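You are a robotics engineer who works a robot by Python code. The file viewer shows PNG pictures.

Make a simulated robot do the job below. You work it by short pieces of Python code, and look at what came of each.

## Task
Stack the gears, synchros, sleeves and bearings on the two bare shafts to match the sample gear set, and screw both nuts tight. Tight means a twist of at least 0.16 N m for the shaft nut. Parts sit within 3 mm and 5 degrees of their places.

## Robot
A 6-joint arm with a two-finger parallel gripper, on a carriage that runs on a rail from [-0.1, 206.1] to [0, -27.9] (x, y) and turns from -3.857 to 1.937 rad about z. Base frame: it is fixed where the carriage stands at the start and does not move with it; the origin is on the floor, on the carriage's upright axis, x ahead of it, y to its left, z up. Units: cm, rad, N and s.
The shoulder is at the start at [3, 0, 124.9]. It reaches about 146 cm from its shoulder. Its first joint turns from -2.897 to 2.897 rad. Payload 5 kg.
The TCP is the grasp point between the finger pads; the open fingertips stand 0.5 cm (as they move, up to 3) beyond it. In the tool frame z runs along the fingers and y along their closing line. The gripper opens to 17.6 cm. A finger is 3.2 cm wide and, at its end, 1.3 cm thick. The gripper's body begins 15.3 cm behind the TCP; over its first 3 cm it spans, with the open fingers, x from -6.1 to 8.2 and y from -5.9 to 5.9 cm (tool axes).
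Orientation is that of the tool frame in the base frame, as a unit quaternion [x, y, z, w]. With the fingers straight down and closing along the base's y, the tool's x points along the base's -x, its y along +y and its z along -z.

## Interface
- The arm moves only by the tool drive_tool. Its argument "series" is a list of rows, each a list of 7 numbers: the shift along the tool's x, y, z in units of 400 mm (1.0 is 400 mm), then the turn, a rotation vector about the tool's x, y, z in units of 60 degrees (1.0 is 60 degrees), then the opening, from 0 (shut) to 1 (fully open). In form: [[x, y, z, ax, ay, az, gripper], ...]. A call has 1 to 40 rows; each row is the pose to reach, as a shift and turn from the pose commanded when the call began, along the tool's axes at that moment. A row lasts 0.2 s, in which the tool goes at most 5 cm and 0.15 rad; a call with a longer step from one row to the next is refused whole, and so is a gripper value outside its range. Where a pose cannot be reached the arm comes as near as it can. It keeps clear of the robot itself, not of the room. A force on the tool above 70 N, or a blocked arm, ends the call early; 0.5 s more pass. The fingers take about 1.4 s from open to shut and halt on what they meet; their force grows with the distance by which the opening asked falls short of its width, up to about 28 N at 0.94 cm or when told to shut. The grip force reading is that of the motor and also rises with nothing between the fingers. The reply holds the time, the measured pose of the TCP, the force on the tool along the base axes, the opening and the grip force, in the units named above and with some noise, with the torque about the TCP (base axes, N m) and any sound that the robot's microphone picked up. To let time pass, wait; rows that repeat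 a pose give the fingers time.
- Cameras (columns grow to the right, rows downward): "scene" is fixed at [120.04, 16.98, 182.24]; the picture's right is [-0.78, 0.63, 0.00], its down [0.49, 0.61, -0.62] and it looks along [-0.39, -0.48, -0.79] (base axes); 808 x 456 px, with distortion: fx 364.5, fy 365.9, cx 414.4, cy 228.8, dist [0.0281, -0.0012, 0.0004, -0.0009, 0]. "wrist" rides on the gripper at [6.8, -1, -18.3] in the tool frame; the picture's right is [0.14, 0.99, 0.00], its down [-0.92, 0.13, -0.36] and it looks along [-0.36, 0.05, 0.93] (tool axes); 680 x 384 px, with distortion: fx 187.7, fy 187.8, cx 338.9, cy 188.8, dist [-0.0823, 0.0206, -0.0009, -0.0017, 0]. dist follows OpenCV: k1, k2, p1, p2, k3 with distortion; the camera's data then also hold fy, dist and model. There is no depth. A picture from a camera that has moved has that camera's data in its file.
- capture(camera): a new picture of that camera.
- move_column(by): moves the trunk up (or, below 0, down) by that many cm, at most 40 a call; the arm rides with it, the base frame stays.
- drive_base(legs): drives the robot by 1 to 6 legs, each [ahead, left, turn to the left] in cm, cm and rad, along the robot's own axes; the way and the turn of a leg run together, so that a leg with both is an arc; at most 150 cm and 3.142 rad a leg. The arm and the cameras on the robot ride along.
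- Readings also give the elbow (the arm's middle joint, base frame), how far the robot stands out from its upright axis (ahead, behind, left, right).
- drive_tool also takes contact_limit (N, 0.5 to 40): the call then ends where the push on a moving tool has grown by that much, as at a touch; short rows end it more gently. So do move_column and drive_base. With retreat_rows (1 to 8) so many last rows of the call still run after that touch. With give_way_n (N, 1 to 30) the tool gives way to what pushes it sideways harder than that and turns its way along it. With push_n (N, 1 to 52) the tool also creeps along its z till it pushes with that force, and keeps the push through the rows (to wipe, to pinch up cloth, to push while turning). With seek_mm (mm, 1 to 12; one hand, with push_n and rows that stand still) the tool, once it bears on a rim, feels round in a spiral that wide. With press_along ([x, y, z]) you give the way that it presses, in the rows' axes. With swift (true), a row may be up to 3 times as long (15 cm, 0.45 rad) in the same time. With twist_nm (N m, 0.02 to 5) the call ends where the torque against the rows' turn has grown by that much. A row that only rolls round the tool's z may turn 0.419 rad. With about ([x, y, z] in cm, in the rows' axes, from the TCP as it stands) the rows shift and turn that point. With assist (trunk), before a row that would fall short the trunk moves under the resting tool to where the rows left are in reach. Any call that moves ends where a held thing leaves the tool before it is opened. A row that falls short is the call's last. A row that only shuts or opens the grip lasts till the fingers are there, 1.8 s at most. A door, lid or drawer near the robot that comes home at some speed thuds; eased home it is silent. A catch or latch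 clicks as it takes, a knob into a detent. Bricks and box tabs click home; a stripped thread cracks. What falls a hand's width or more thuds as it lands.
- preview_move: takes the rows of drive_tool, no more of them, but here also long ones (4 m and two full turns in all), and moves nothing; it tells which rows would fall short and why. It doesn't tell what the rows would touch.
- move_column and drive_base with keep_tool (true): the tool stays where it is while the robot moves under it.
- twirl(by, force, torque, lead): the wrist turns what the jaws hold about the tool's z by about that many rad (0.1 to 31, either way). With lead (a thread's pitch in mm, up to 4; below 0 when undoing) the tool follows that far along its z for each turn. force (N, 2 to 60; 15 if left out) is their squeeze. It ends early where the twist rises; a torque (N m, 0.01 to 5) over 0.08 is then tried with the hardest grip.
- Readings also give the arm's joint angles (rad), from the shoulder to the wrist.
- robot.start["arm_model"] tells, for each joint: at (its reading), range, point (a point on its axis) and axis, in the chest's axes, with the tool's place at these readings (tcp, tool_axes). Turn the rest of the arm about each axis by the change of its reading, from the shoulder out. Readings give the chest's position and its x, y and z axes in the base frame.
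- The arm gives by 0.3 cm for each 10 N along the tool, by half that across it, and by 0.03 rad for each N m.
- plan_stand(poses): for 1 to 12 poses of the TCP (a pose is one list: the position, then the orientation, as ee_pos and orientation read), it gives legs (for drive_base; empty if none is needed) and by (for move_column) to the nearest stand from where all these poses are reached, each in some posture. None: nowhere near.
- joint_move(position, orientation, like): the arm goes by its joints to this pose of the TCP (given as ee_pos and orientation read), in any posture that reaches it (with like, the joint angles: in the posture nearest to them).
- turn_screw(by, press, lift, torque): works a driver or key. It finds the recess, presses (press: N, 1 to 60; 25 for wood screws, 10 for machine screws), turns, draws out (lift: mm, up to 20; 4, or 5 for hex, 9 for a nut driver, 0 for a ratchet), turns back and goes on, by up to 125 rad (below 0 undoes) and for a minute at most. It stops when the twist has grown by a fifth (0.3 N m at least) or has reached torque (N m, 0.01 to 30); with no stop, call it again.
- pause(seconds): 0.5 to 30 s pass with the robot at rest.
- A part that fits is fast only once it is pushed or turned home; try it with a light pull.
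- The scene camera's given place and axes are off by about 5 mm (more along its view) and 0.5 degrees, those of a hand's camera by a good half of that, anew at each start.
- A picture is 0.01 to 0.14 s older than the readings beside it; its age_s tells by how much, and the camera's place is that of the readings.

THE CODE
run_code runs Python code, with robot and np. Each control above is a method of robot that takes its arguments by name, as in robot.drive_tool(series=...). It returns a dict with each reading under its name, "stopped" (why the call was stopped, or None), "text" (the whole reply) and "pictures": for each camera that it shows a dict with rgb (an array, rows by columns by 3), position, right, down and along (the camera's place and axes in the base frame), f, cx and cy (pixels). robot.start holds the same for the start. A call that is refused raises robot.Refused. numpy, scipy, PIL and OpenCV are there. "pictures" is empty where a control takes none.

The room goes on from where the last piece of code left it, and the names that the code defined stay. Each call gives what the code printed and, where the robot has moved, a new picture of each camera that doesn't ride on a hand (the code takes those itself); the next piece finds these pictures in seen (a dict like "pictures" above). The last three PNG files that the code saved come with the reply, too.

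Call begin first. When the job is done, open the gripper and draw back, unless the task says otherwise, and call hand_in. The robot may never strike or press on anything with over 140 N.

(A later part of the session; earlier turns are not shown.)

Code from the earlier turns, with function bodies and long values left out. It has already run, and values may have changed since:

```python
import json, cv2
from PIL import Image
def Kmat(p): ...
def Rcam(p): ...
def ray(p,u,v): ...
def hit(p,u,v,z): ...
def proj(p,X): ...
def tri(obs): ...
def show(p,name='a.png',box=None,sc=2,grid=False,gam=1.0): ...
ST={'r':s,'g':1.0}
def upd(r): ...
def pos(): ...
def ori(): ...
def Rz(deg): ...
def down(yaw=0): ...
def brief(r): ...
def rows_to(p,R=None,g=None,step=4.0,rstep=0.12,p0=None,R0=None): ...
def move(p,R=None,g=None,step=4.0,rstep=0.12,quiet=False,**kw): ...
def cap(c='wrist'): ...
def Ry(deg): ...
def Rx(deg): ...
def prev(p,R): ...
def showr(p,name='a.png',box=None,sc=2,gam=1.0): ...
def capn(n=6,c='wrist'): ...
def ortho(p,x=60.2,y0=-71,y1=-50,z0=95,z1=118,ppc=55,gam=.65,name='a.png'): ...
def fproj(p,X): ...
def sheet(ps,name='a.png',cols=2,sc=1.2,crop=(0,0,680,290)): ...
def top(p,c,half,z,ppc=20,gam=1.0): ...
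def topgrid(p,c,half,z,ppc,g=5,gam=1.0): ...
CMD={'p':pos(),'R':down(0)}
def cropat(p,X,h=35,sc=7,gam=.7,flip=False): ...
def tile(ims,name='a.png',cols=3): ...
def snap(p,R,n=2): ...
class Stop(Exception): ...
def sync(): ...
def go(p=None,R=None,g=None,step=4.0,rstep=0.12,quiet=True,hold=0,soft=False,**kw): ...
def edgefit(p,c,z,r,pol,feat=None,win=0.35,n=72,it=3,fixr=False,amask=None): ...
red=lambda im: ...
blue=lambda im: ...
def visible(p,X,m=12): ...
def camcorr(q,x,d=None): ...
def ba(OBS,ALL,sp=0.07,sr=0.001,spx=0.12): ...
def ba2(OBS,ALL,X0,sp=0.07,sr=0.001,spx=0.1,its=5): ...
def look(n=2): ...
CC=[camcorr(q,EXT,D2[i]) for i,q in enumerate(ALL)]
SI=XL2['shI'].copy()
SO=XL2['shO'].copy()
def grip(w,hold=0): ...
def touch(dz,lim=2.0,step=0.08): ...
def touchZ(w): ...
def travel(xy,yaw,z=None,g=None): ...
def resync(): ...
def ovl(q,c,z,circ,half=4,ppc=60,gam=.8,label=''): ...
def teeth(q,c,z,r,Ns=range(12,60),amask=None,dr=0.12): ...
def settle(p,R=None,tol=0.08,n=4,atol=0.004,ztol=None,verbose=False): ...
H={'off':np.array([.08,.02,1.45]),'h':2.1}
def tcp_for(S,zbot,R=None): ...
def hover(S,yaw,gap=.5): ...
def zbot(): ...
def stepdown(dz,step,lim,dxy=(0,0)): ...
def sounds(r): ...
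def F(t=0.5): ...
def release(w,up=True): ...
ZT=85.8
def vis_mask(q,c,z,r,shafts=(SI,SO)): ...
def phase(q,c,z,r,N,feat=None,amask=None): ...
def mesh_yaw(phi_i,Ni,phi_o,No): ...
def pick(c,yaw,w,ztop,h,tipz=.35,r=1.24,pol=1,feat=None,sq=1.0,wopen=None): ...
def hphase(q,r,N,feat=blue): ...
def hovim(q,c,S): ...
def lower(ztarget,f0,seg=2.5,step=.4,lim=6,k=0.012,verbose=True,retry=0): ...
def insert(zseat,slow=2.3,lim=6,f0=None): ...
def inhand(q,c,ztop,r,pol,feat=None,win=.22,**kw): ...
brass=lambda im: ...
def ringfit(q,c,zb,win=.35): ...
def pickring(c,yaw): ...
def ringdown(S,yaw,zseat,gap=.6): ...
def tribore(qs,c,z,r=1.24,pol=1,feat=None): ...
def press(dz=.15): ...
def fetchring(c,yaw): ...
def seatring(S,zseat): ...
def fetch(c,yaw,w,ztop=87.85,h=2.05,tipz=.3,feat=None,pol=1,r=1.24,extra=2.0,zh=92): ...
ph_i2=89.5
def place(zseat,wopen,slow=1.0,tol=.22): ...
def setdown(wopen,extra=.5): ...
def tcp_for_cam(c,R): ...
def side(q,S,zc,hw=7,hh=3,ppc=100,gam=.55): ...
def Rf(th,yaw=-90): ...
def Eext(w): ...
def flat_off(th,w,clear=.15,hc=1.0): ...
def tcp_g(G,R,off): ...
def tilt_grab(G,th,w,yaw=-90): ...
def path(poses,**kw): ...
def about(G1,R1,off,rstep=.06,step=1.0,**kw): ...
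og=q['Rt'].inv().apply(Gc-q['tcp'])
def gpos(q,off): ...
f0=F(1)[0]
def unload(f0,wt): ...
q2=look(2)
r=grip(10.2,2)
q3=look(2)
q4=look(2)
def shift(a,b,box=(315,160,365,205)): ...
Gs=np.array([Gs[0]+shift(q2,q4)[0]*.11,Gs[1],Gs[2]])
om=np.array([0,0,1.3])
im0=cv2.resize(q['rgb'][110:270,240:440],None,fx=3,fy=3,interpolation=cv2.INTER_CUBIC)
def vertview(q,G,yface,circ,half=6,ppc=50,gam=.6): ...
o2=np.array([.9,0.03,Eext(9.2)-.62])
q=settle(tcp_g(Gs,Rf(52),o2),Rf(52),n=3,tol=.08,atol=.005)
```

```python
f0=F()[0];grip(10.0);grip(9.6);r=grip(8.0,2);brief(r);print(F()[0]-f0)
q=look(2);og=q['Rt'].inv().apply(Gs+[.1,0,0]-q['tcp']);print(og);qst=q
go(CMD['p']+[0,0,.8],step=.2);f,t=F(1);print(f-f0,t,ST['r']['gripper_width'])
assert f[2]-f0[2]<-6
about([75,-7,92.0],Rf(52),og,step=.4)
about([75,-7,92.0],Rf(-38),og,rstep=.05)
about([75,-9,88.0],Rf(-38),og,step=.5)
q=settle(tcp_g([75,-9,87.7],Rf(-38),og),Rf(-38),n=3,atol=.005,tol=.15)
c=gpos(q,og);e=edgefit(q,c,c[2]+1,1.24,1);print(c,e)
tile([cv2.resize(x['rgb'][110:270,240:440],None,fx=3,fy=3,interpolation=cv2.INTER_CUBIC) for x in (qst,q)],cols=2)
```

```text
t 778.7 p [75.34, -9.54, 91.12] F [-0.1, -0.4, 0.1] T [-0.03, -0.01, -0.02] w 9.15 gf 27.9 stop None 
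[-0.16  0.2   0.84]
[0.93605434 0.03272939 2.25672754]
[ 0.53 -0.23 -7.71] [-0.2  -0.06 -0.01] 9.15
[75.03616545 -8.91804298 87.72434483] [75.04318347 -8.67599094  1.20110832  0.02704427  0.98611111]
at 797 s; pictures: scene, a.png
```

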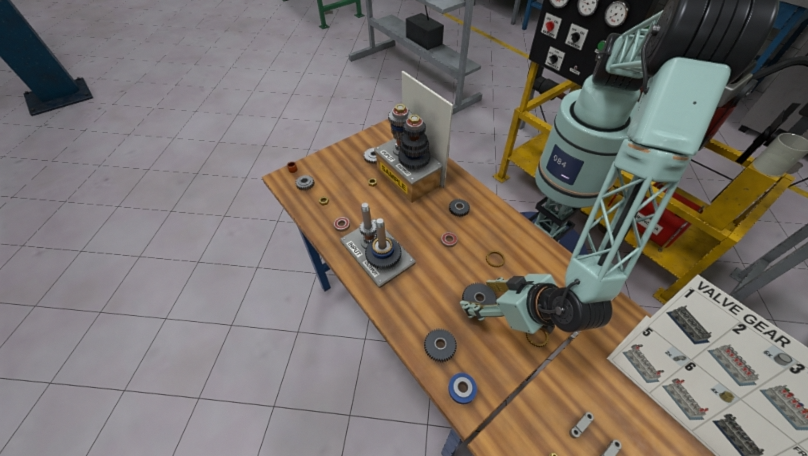

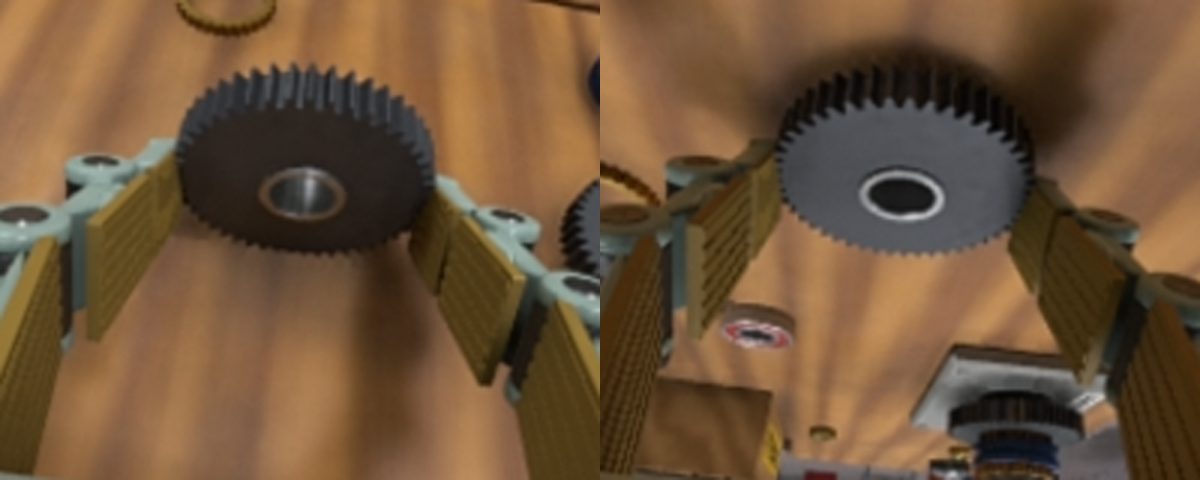

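```python
f0=F(1)[0];r=touch(1.6,3,.06);q=look(2);print(r['stopped'] is not None,gpos(q,og))
unload(f0,8.2);q=look(2);Gn=gpos(q,og);print(Gn)
grip(8.9);grip(9.6);r=grip(11,1);brief(r);print(sounds(r))
go(CMD['p']+[0,0,5],step=.7,contact_limit=6)
go([Gn[0],Gn[1]+.2,97],down(-90),step=1.5,rstep=.07);sync()
q=settle([Gn[0],Gn[1]+.2,92.5],down(-90),n=2,atol=.006)
e=edgefit(q,Gn+[0,.2,0],87.85,1.24,1);print(e)
Image.fromarray(ovl(q,e,87.85,[(*e[:3],(255,0,0))],half=6,ppc=50)).save('a.png')
```

```text
True [74.93736454 -9.01793092 87.19765094]
 dF [-0.2 -0.7  1.6] [ 0.03 -0.03 -0.01]
 dF [-0.6 -0.7  4.2] [ 0.06 -0.06  0.03]
 dF [-1.  -0.2  7.4] [ 0.11 -0.05 -0.02]
[74.99490954 -8.90381807 87.18663074]
t 808.9 p [75.06, -8.2, 89.65] F [0.1, 0.1, -0.8] T [-0.02, -0.01, 0.01] w 11.03 gf 0.1 stop None 
[]
[74.96661554 -8.84328551  1.25695653  0.00993542  0.66666667]
at 817 s; pictures: scene, a.png
```

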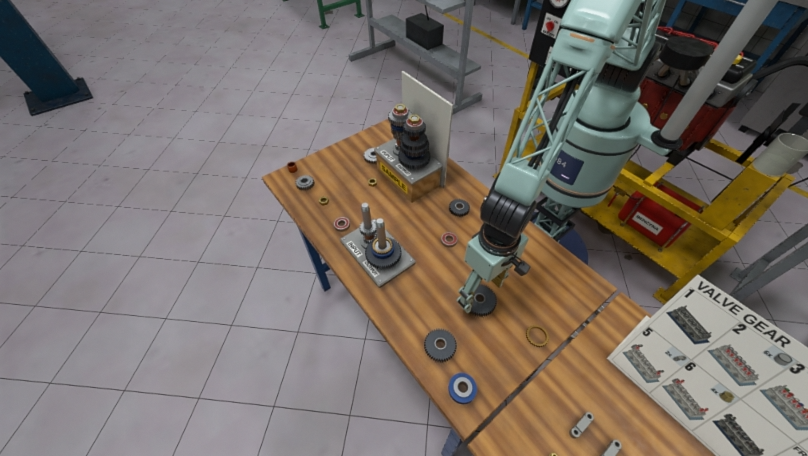

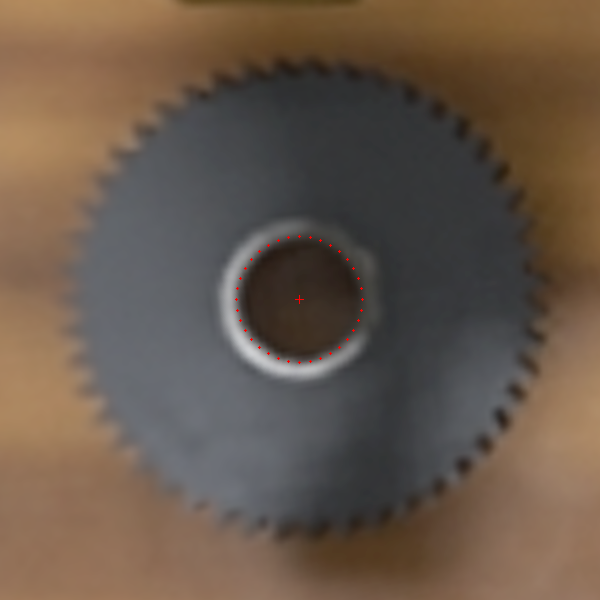

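```python
ims,qa,qb=pick((74.97,-8.8),-90,9.2,88.03,2.23,tipz=.45)
print(hphase(qb,4.55,47))
ph_o2=[a for a in hphase(qb,4.55,47) if a[0]==47][0][2]
dy=mesh_yaw(ph_i2,25,ph_o2,47);print(dy)
q,c=hover(SO,-90+dy)
tile(ims+hovim(q,c,SO),cols=2)
```

```text
t 823.8 p [74.98, -8.76, 89.12] F [-0.2, 0.0, 1.2] T [0.06, -0.05, 0.02] w 9.17 gf 27.6 stop None 
dF [0.2 0.1 0.4] [-0.11  0.05  0.01]
prior [-0.08  0.03  1.06]
off [-0.03  0.05  1.06] fit [74.99 -8.74  1.23  0.01  1.  ] tcp [74.94 -8.72 89.09]
lifted dF [-0.1  0.  -8.5] [-0.01  0.   -0.02] w 9.17
[(47, np.float64(2.55), np.float64(2.21)), (46, np.float64(0.86), np.float64(3.6)), (45, np.float64(0.84), np.float64(-1.54))]
3.8006382978723594
hover: part at [ 88.   -37.34 107.76] err [ 0.01 -0.06]
at 837 s; pictures: scene, a.png
```

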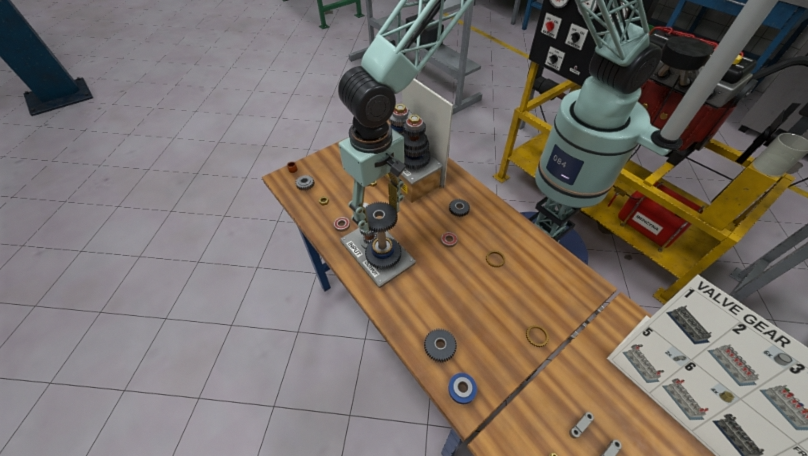

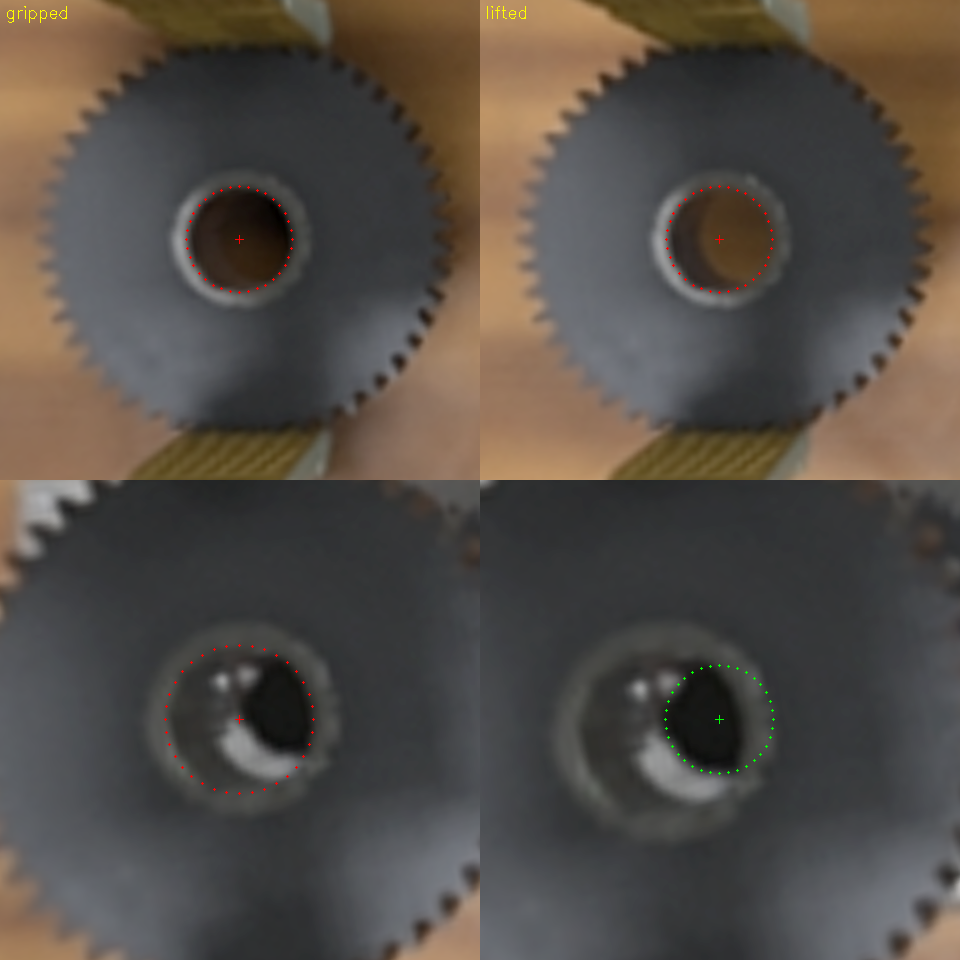

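```python
qq=place(93.37,11.2,slow=2.4,tol=.18)
```

```text
f0 [-0.05  0.05 -8.03]
  zbot 104.07 [ 87.98 -37.33] dF [ 0.2 -0.2  0.1] [ 0.03  0.   -0.02] w 9.17  []
  zbot 102.58 [ 88.1  -37.29] dF [-0.4  1.2 -0.6] [0.13 0.01 0.01] w 9.17  []
  zbot 99.64 [ 88.   -37.24] dF [-1.3  5.4  0.8] [ 0.05  0.04 -0.01] w 9.17  []
  zbot 98.60 [ 88.16 -37.34] dF [-0.4  0.3 -0.4] [ 0.03 -0.02  0.  ] w 9.17 STOP []
  zbot 95.59 [ 88.14 -37.14] dF [ 0.3 -0.1  0.3] [-0.03 -0.02  0.04] w 9.17  []
  zbot 93.48 [ 88.02 -37.19] dF [ 0.  -0.4 -0.3] [ 0.   -0.01  0.02] w 9.17 STOP []
stopped True zbot 93.50 expected 93.37
press: zbot 93.39 [ 87.95 -37.24] [0.5 1.1 3.8] [ 0.05  0.05 -0.04]
released 11.19 []
at 865 s; pictures: scene, b.png
```

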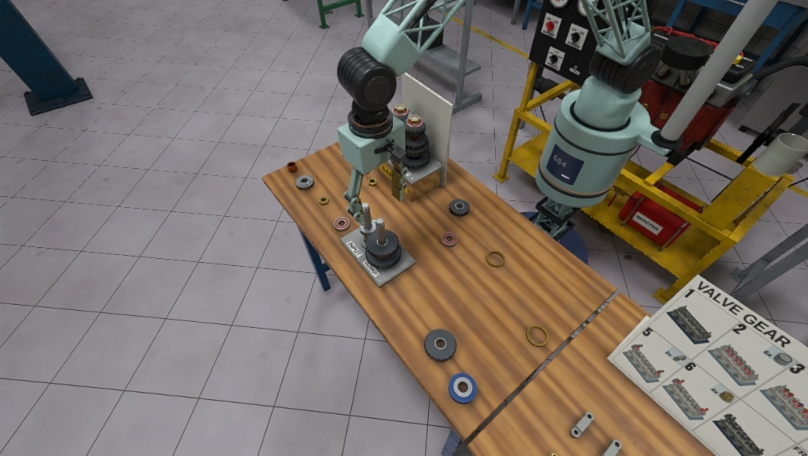

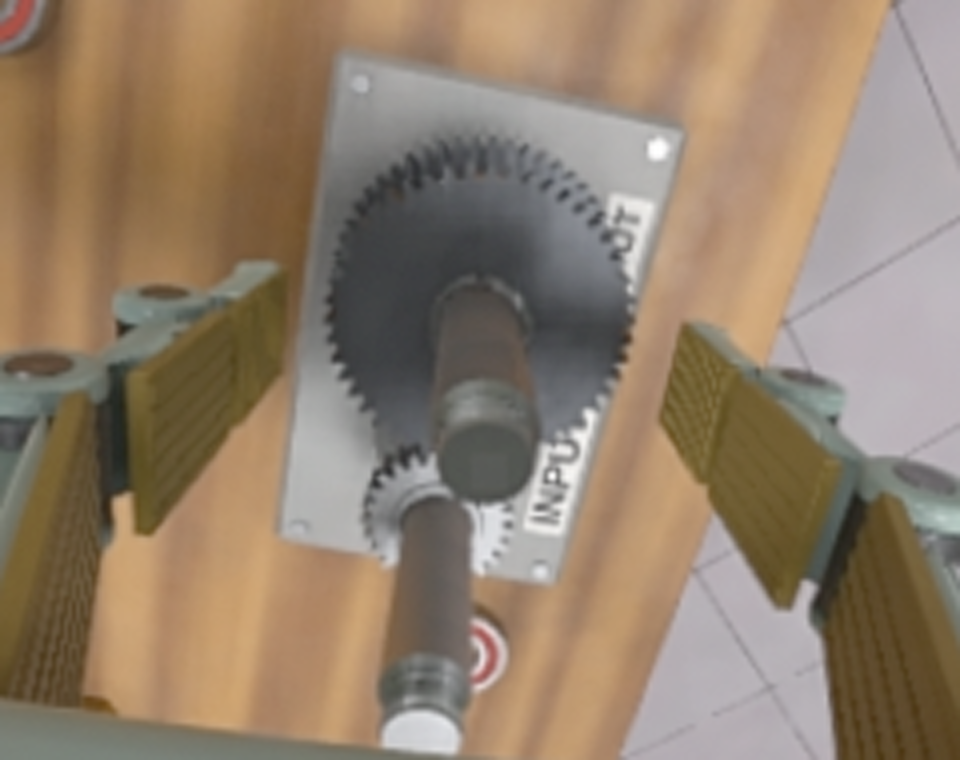

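```python
ims,qa,qb=fetch((91.3,-81.5),90,6.1,ztop=88.03,h=2.23)
print(hphase(qb,3.0,31),hphase(qb,3.0,31,None))
q,c=hover(SI,90)
tile(ims+hovim(q,c,SI),cols=2)
```

```text
located [ 91.27 -81.45   1.22   0.01   1.  ]
t 883.2 p [91.13, -81.5, 89.17] F [0.0, 0.7, -0.3] T [-0.03, -0.04, 0.04] w 5.98 gf 27.4 stop None 
dF [-0.7  0.9  0.6] [ 0.01 -0.04 -0.02]
prior [-0.03  0.03  1.12]
off [0.02 0.04 1.12] fit [ 91.14 -81.53   1.22   0.02   1.  ] tcp [ 91.18 -81.51  89.15]
lifted dF [-0.2 -0.1 -3.2] [ 0.03 -0.01 -0.02] w 5.98
[(31, np.float64(2.16), np.float64(1.96)), (30, np.float64(1.65), np.float64(-1.18)), (29, np.float64(1.23), np.float64(-4.68))] [(32, np.float64(2.97), np.float64(2.79)), (29, np.float64(2.79), np.float64(-2.0)), (31, np.float64(2.69), np.float64(1.04))]
hover: part at [ 88.01 -44.46 107.62] err [ 0.02 -0.01]
at 898 s; pictures: scene, a.png
```

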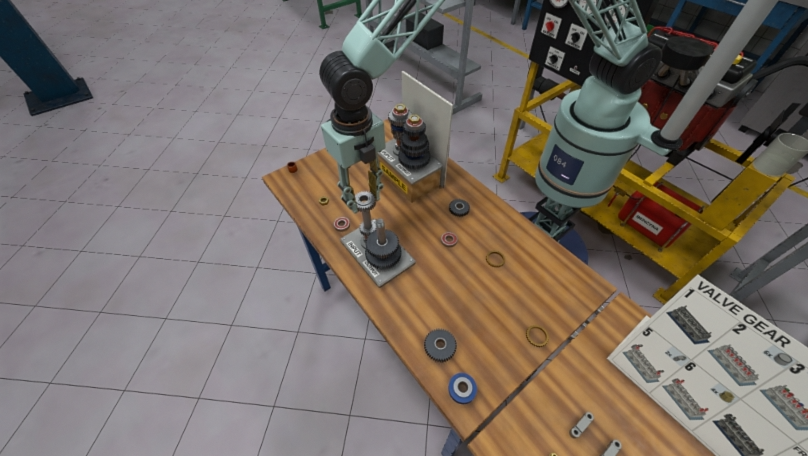

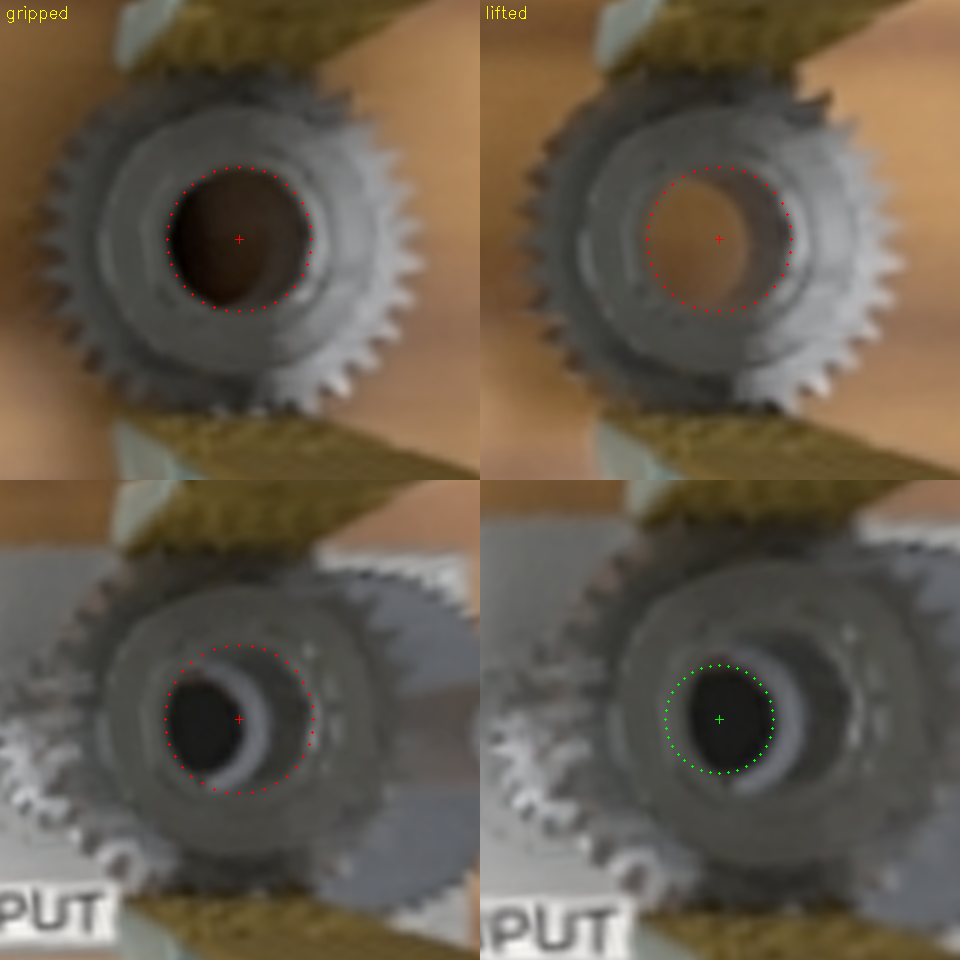

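```python
ph_i3=2.2
qq=place(95.58,7.8)
ims,qa,qb=fetch((92.17,-6.02),-90,8.0)
print(hphase(qb,3.95,41))
ph_o3=[a for a in hphase(qb,3.95,41) if a[0]==41][0][2]
dy=mesh_yaw(ph_i3,31,ph_o3,41);print(dy)
q,c=hover(SO,-90+dy)
tile(ims+hovim(q,c,SO),cols=2)
```

```text
f0 [-0.05 -0.03 -3.53]
  zbot 103.92 [ 88.13 -44.64] dF [ 0.  -0.2  0.5] [ 0.01 -0.01 -0.03] w 5.98  []
  zbot 102.43 [ 87.89 -44.51] dF [ 0.8  3.1 -0.3] [ 0.04 -0.02  0.  ] w 5.98  []
  zbot 99.57 [ 88.12 -44.46] dF [-0.6 -0.1 -0.1] [-0.02  0.01  0.02] w 5.98  []
  zbot 96.40 [ 88.13 -44.46] dF [-0.7  0.  -0.1] [ 0.   -0.01  0.01] w 5.98  []
  zbot 95.66 [ 88.11 -44.46] dF [-0.2  0.3  0.6] [-0.02  0.    0.  ] w 5.98 STOP []
stopped True zbot 95.66 expected 95.58
press: zbot 95.66 [ 88.   -44.54] [0.  0.3 3.4] [ 0.03 -0.02  0.  ]
released 7.76 []
located [92.2  -5.95  1.24  0.02  0.86]
t 939.3 p [92.18, -6.03, 89.08] F [0.1, -0.1, 0.2] T [-0.02, 0.06, 0.03] w 7.99 gf 27.4 stop None 
dF [-0.2 -0.3  0. ] [-0.01  0.02 -0.04]
prior [0.01 0.03 1.24]
off [0.01 0.04 1.24] fit [92.2  -5.99  1.23  0.02  0.97] tcp [92.16 -5.99 89.09]
lifted dF [-0.3 -0.4 -6. ] [ 0.   -0.02 -0.01] w 7.99
[(41, np.float64(2.41), np.float64(-2.99)), (40, np.float64(1.19), np.float64(-1.05)), (39, np.float64(0.98), np.float64(1.62))]
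1.326585365853667
hover: part at [ 87.95 -37.29 107.59] err [-0.04 -0.01]
at 952 s; pictures: scene, b.png, a.png
```

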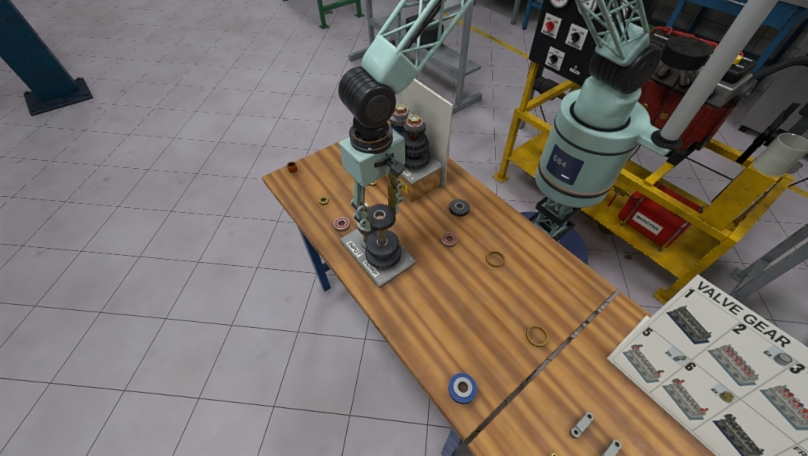

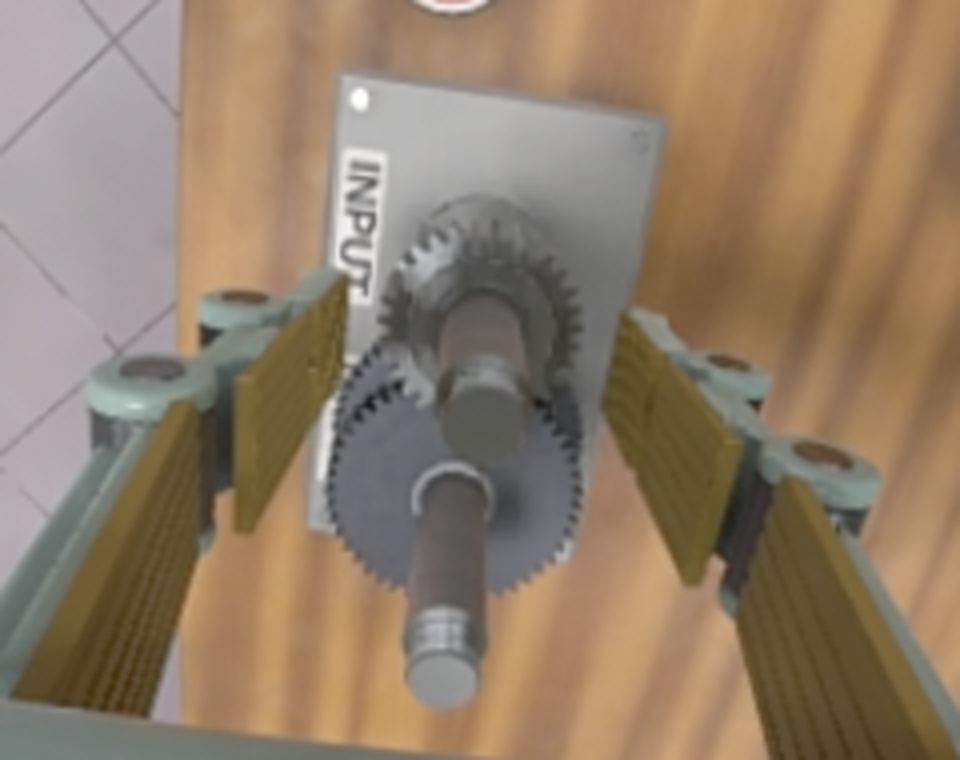

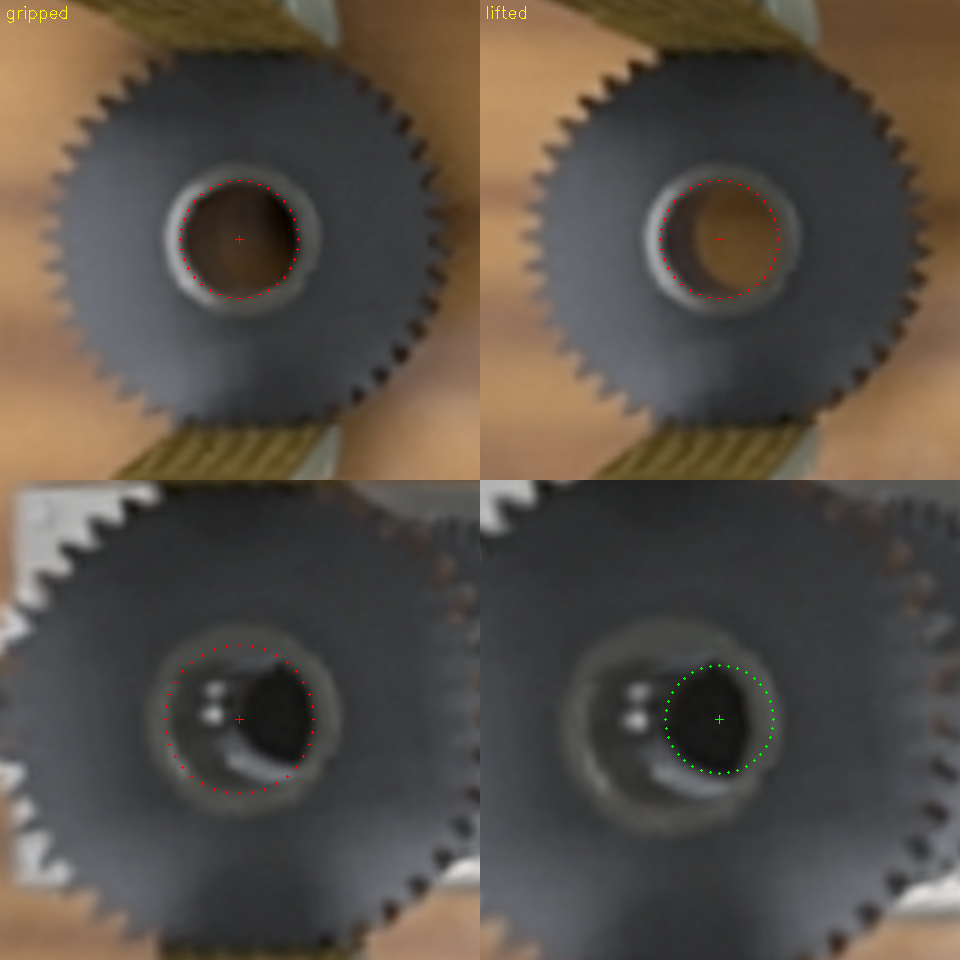

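```python
qq=place(95.6,9.9,slow=2.2)
ims,qa,qb=fetchring((60.8,-15.9),90)
q,c=ringdown(SI,90,97.43,gap=.75)
tile(ims+[ovl(q,c,c[2],[(*c[:2],2.33,(255,0,0))],gam=.6),ovl(q,SI,97.83,[(*SI[:2],2.29,(0,255,0))],gam=.6)],cols=2)
```

```text
f0 [ 0.   0.  -5.9]
  zbot 104.03 [ 87.72 -37.23] dF [ 0.  -0.1  0.2] [0.02 0.   0.03] w 7.99  []
  zbot 103.58 [ 87.94 -37.31] dF [ 1.7 -0.3  2. ] [ 0.   -0.08 -0.02] w 7.99 STOP []
  zbot 102.39 [ 87.91 -37.36] dF [ 2.5  0.7 -0.7] [0.04 0.   0.  ] w 7.99 STOP []
  zbot 99.39 [ 87.88 -37.28] dF [4.8 0.2 1.1] [ 0.   -0.07  0.01] w 7.99  []
  zbot 97.93 [ 87.96 -37.33] dF [ 0.4  0.4 -0.1] [-0.01  0.    0.01] w 7.99  []
  zbot 95.49 [ 87.97 -37.26] dF [ 0.1 -0.2  0.2] [ 0.03 -0.01  0.  ] w 7.99 STOP []
stopped True zbot 95.56 expected 95.60
press: zbot 95.58 [ 87.94 -37.27] [-0.9  0.1  4.8] [ 0.02 -0.08 -0.02]
released 9.83 []
ring [ 60.66 -15.79   2.19   0.04   0.81]
Traceback (most recent call last):
  File "code69", line 2, in <module>
    ims,qa,qb=fetchring((60.8,-15.9),90)
              ~~~~~~~~~^^^^^^^^^^^^^^^^^
  File "code46", line 7, in fetchring
    assert e[4]>.7 and abs(e[2]-2.32)<.08
           ^^^^^^^^^^^^^^^^^^^^^^^^^^^^^^
AssertionError
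at 991 s; pictures: scene, b.png
```

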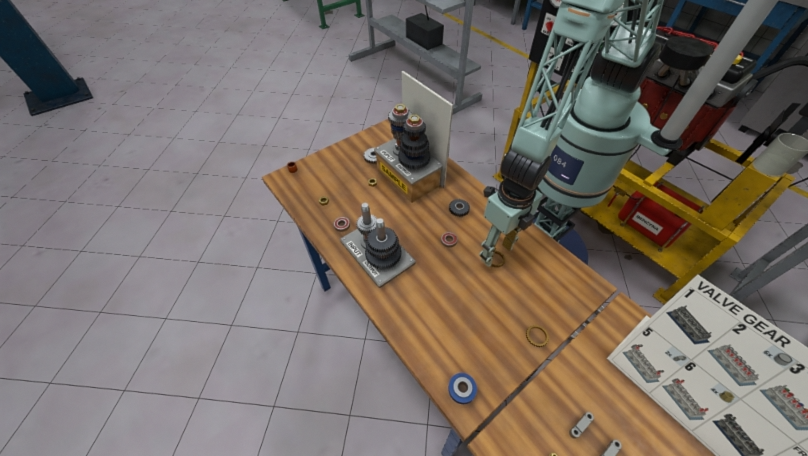

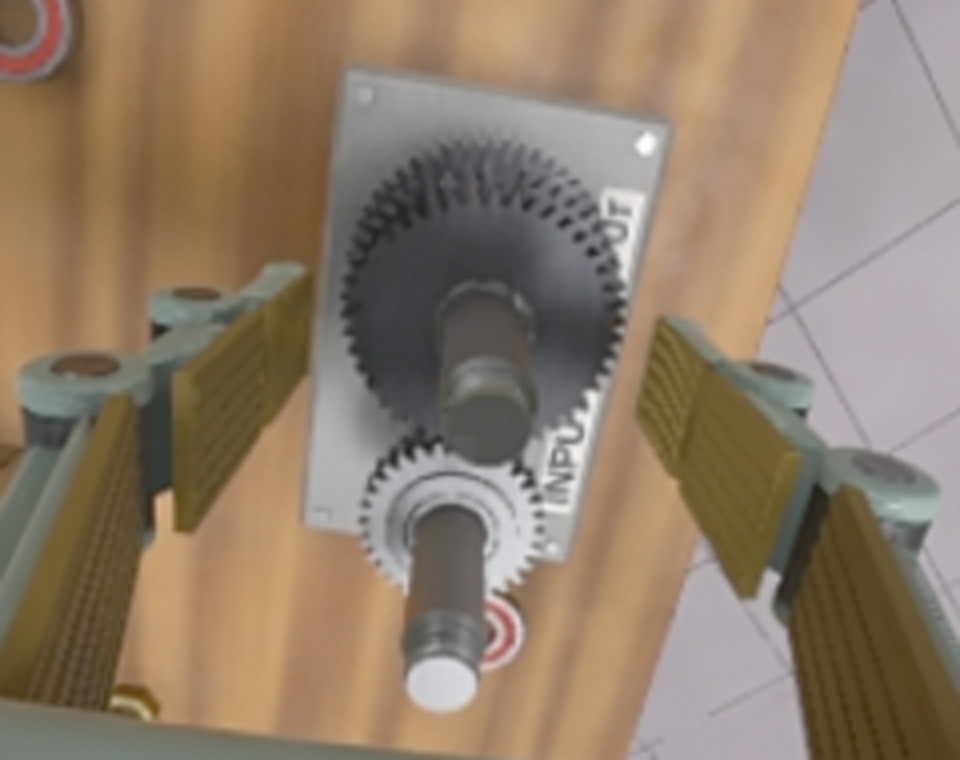

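```python
q=look(6)
e=ringfit(q,(60.7,-15.8),ZT);print(e)
e2=edgefit(q,(60.7,-15.8),ZT+.4,2.3,-1,None,win=.3);print(e2)
o=dict(q);o['rgb']=np.repeat(np.clip(brass(q['rgb'].astype(float))*2.5,0,255).astype(np.uint8)[...,None],3,2)
tile([ovl(x,e,ZT+.4,[(*e[:3],(255,0,0)),(*e[:2],2.95,(0,255,0))],half=4,ppc=90) for x in (q,o)],cols=2)
for nm,i,c in (('rA',7,(76.35,-28.85)),('rB',8,(60.7,-15.8)),('rB',11,(60.7,-15.8)),('rB',7,(60.7,-15.8)),('rC',9,(70,8.0))): print(nm,ringfit(CC[i],c,ZT,win=.45).round(2),edgefit(CC[i],c,ZT+.4,2.85,-1,brass,win=.4).round(2))
```

```text
[ 60.72078603 -15.81189428   2.1955956    0.0423105    0.875     ]
[ 60.73006252 -15.75482862   2.10211511   0.05713496   0.68055556]
rA [ 76.45 -28.92   2.13   0.02   1.  ] [ 76.46 -28.92   3.15   0.03   0.97]
rB [ 60.7  -15.88   2.22   0.02   0.85] [ 60.77 -15.87   3.02   0.04   0.94]
rB [ 60.79 -15.84   2.29   0.03   0.94] [ 60.7  -15.83   2.91   0.04   0.99]
rB [ 60.67 -15.66   2.16   0.03   0.88] [ 60.82 -16.02   2.77   0.07   0.54]
rC [69.9   8.18  2.28  0.03  0.99] [69.98  8.26  2.94  0.04  0.97]
at 991 s; pictures: scene, a.png
```

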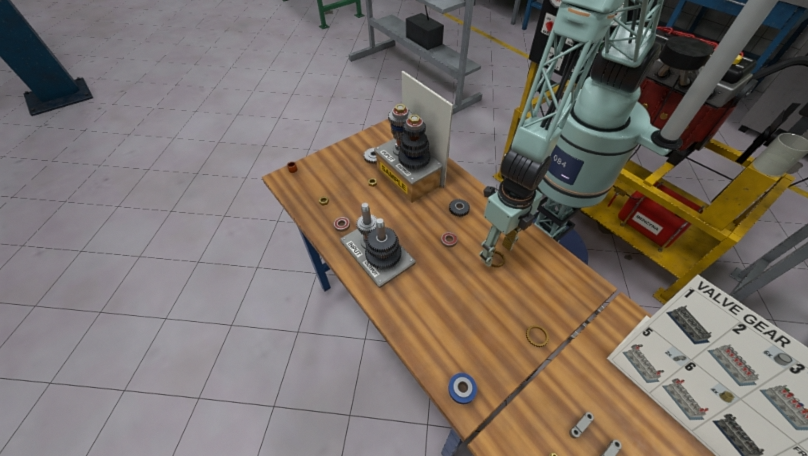

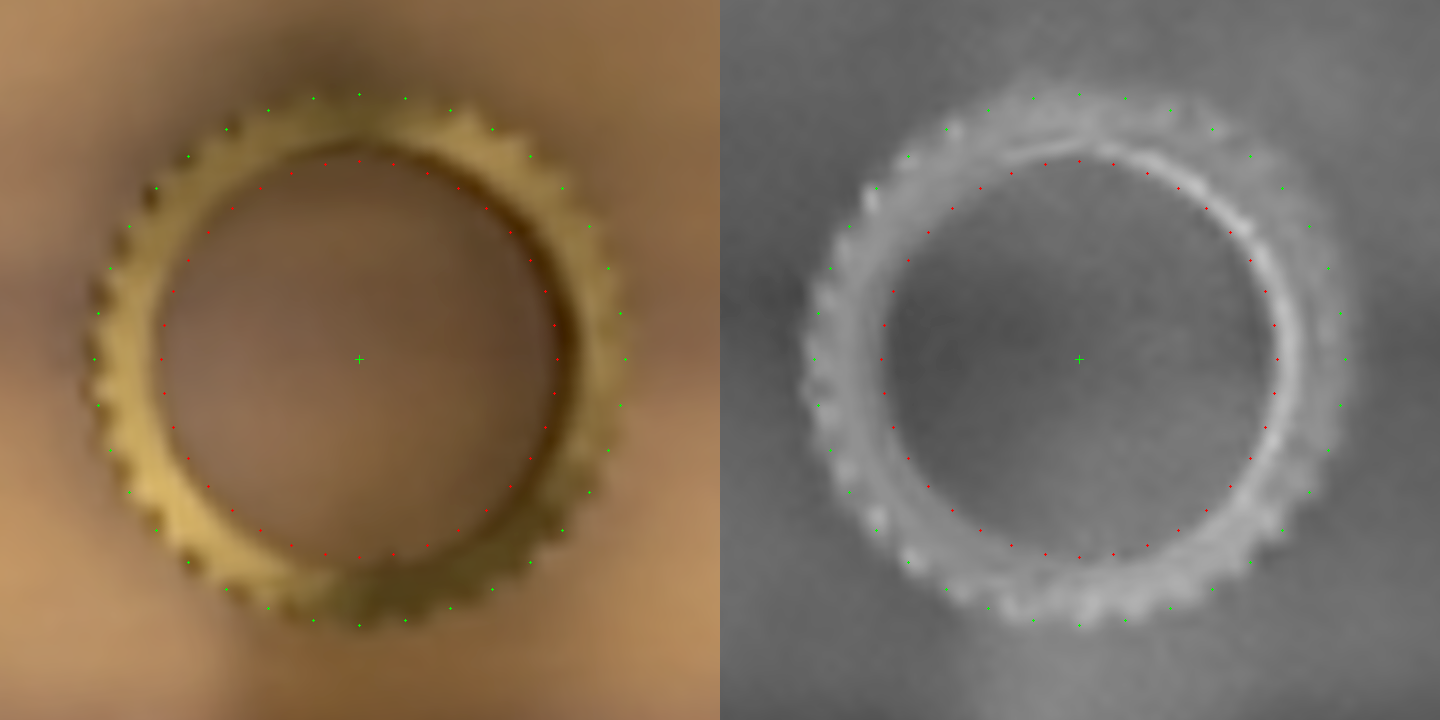

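```python
ims,qa,qb=pickring((60.72,-15.82),90)
q,c=ringdown(SI,90,97.43,gap=.75)
tile(ims+[ovl(q,c,c[2],[(*c[:2],2.33,(255,0,0))],gam=.6),ovl(q,SI,97.83,[(*SI[:2],2.29,(0,255,0))],gam=.6)],cols=2)
```

```text
touch True [ 60.73 -15.75  88.86] exp 88.89468595180328
t 1003.5 p [60.7, -15.97, 89.16] F [0.3, -0.2, -0.9] T [0.05, -0.02, 0.01] w 5.82 gf 27.8 stop None 
dF [ 0.2 -0.2 -0.2] [ 0.    0.01 -0.02]
off [-0.15  0.04  2.5 ] fit [ 60.71 -15.74   2.19   0.06   0.78] tcp [ 60.76 -15.89  89.1 ]
lifted dF [-0.1 -0.3 -0.7] [0.01 0.01 0.  ] w 5.82
off lifted [-0.12  0.01  2.9 ] [ 60.77 -15.74   2.25   0.08   0.65]
hover: part at [ 88.02 -44.41 106.89] err [0.03 0.04]
ring at [ 87.97 -44.46  99.05] err [-0.02 -0.01]
at 1024 s; pictures: scene, a.png
```

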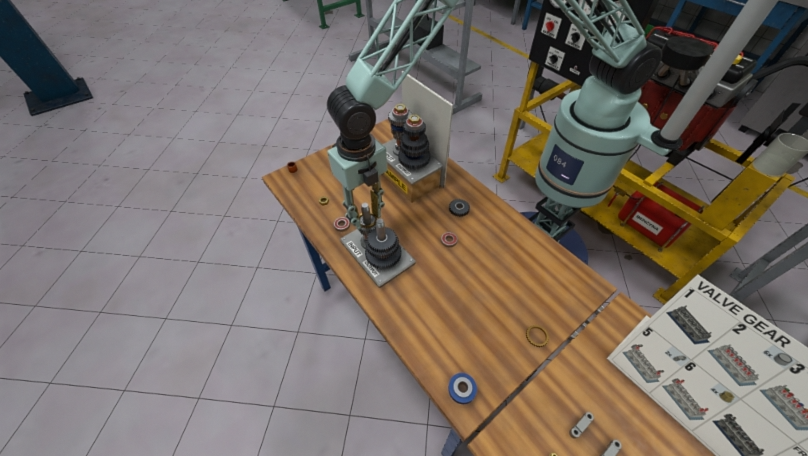

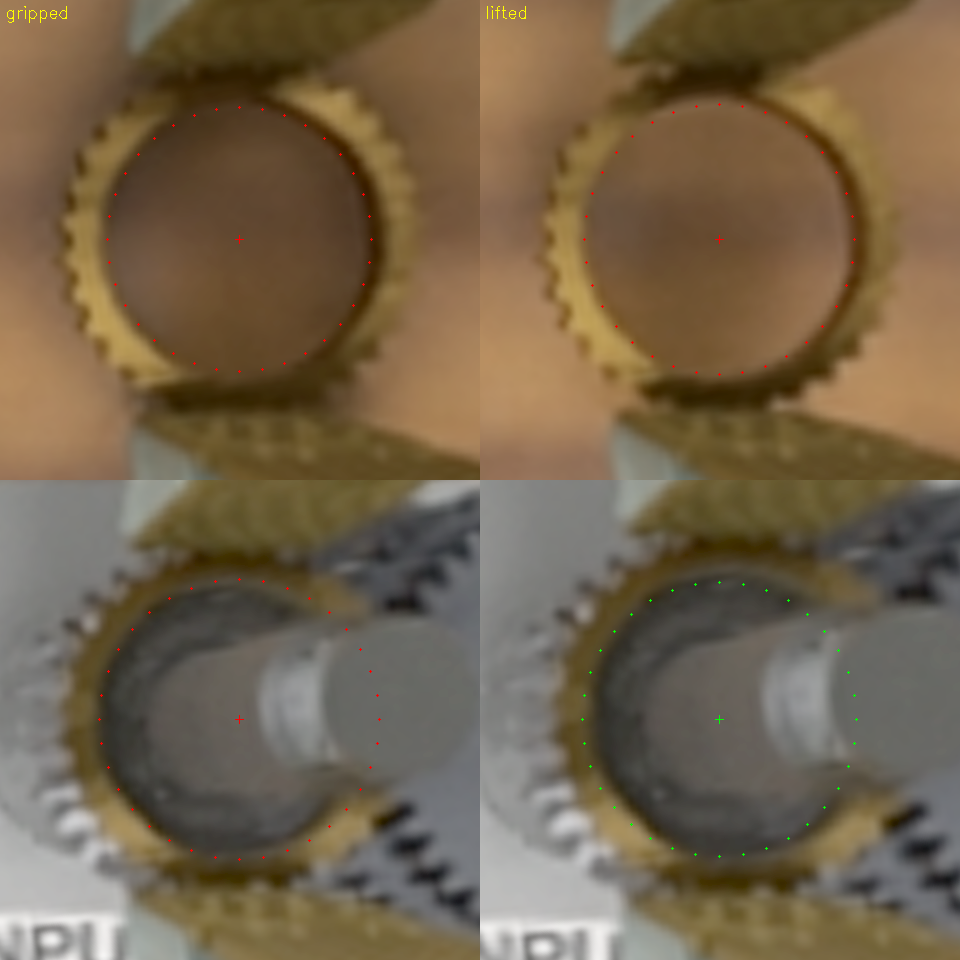

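```python
q=seatring(SI,97.43);c=q['tcp']+q['Rt'].apply(H['off'])
tile([ovl(q,c,c[2],[(*c[:2],2.33,(255,0,0))],gam=.6,ppc=80),ovl(q,SI,97.83,[(*SI[:2],2.29,(0,255,0))],gam=.6,ppc=80)],cols=2)
```

```text
touch zbot 97.44 err [-0.08 -0.04] [0.3 0.3 0.8] [0.01 0.02 0.  ]
press zbot 97.44 err [-0.07 -0.04] [0.5 0.  2.7] [-0.01  0.08 -0.01]
(0, 0) zbot 97.50 err [0.01 0.07] [-0.9 -0.9  3. ] [-0.02  0.12  0.03]
(-0.22, 0) zbot 97.45 err [-0.12  0.1 ] [ 3.9 -1.7  2.9] [-0.06 -0.04 -0.02]
(0.22, 0) zbot 97.43 err [0.15 0.1 ] [-3.6  0.2  3.5] [0.02 0.15 0.02]
(0, 0) zbot 97.38 err [0.03 0.19] [ 0.5 -0.6  2.7] [ 0.    0.09 -0.03]
(0, 0.22) zbot 97.40 err [-0.05  0.2 ] [-0.7 -2.8  3.3] [-0.1   0.07  0.01]
(0, -0.22) zbot 97.51 err [-0.05 -0.07] [0.4 1.7 3.1] [0.07 0.06 0.  ]
(0, 0) zbot 97.50 err [-0.06  0.  ] [-0.  -1.   3.3] [-0.05  0.08  0.04]
mean z 97.44438201455404 expected 97.43
at 1042 s; pictures: scene, a.png
```

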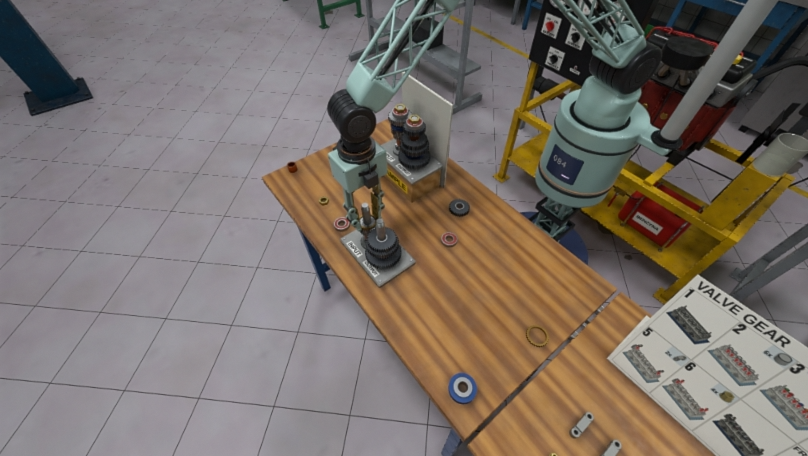

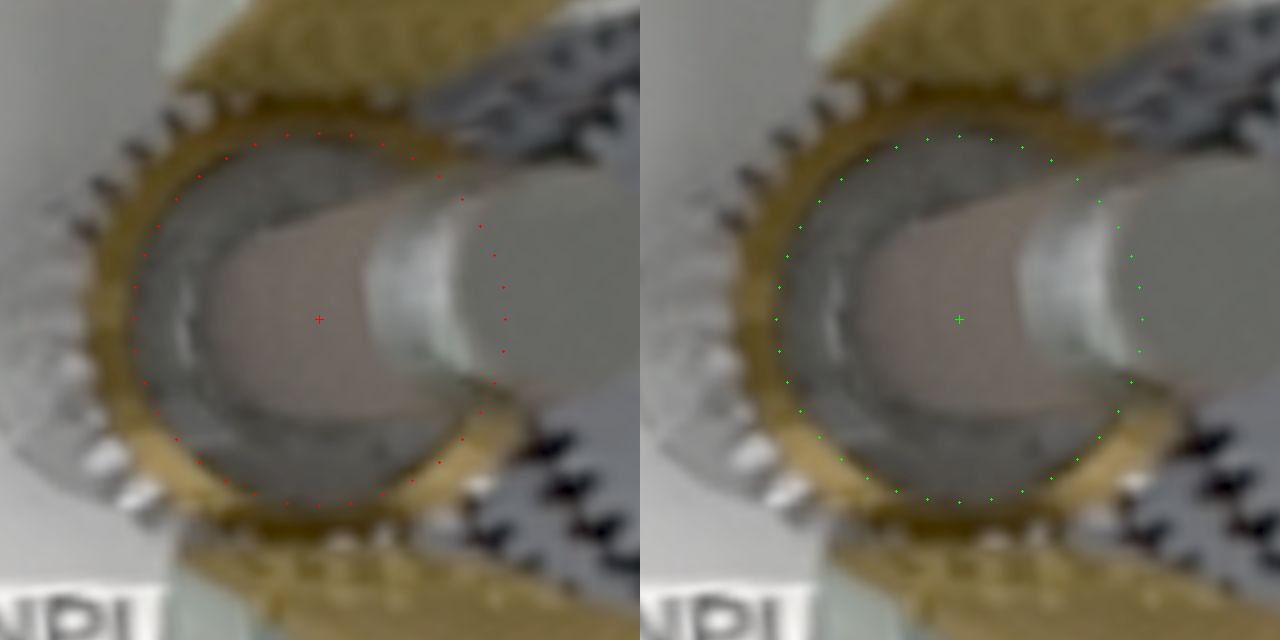

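```python
release(7.2)
ims,qa,qb=fetch((95.05,5.42),90,6.5,ztop=88.22,h=2.42,tipz=.25,extra=2.1,zh=93)
q,c=hover(SI,90)
tile(ims+hovim(q,c,SI),cols=2)
qq=place(97.83,8.2,slow=1.2,tol=.2)
```

```text
released 7.16 []
located [95.1   5.4   1.24  0.02  1.  ]
t 1062.4 p [95.14, 5.26, 89.15] F [-0.6, 0.4, 0.8] T [0.08, 0.02, 0.04] w 6.65 gf 27.2 stop None 
dF [-1.   0.   0.3] [-0.03  0.06 -0.04]
prior [-0.15  0.03  0.89]
off [-0.1   0.06  0.89] fit [95.06  5.35  1.23  0.01  1.  ] tcp [95.12  5.25 89.11]
lifted dF [ 0.1  0.2 -4. ] [-0.06 -0.03  0.02] w 6.65
hover: part at [ 87.91 -44.47 107.86] err [-0.08 -0.02]
f0 [-0.1  -0.19 -4.46]
  zbot 104.06 [ 87.88 -44.49] dF [-0.1  0.3 -0.1] [0.02 0.   0.  ] w 6.65  []
  zbot 102.71 [ 87.98 -44.52] dF [ 2.8 -2.3  1. ] [-0.05 -0.05  0.01] w 6.65  []
  zbot 99.63 [ 87.96 -44.6 ] dF [ 3.2 -0.2  0.8] [-0.03 -0.07  0.03] w 6.65  []
  zbot 99.06 [ 88.1 -44.6] dF [-0.2  0.3  0.2] [-0.02 -0.02  0.01] w 6.65  []
  zbot 97.83 [ 88.08 -44.57] dF [ 1.3 -0.7  2.2] [ 0.03  0.01 -0.01] w 6.65 STOP []
stopped True zbot 97.79 expected 97.83
press: zbot 97.76 [ 87.92 -44.38] [-0.2  0.1  6.8] [0.02 0.13 0.01]
released 8.19 []
at 1098 s; pictures: scene, a.png, b.png
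```

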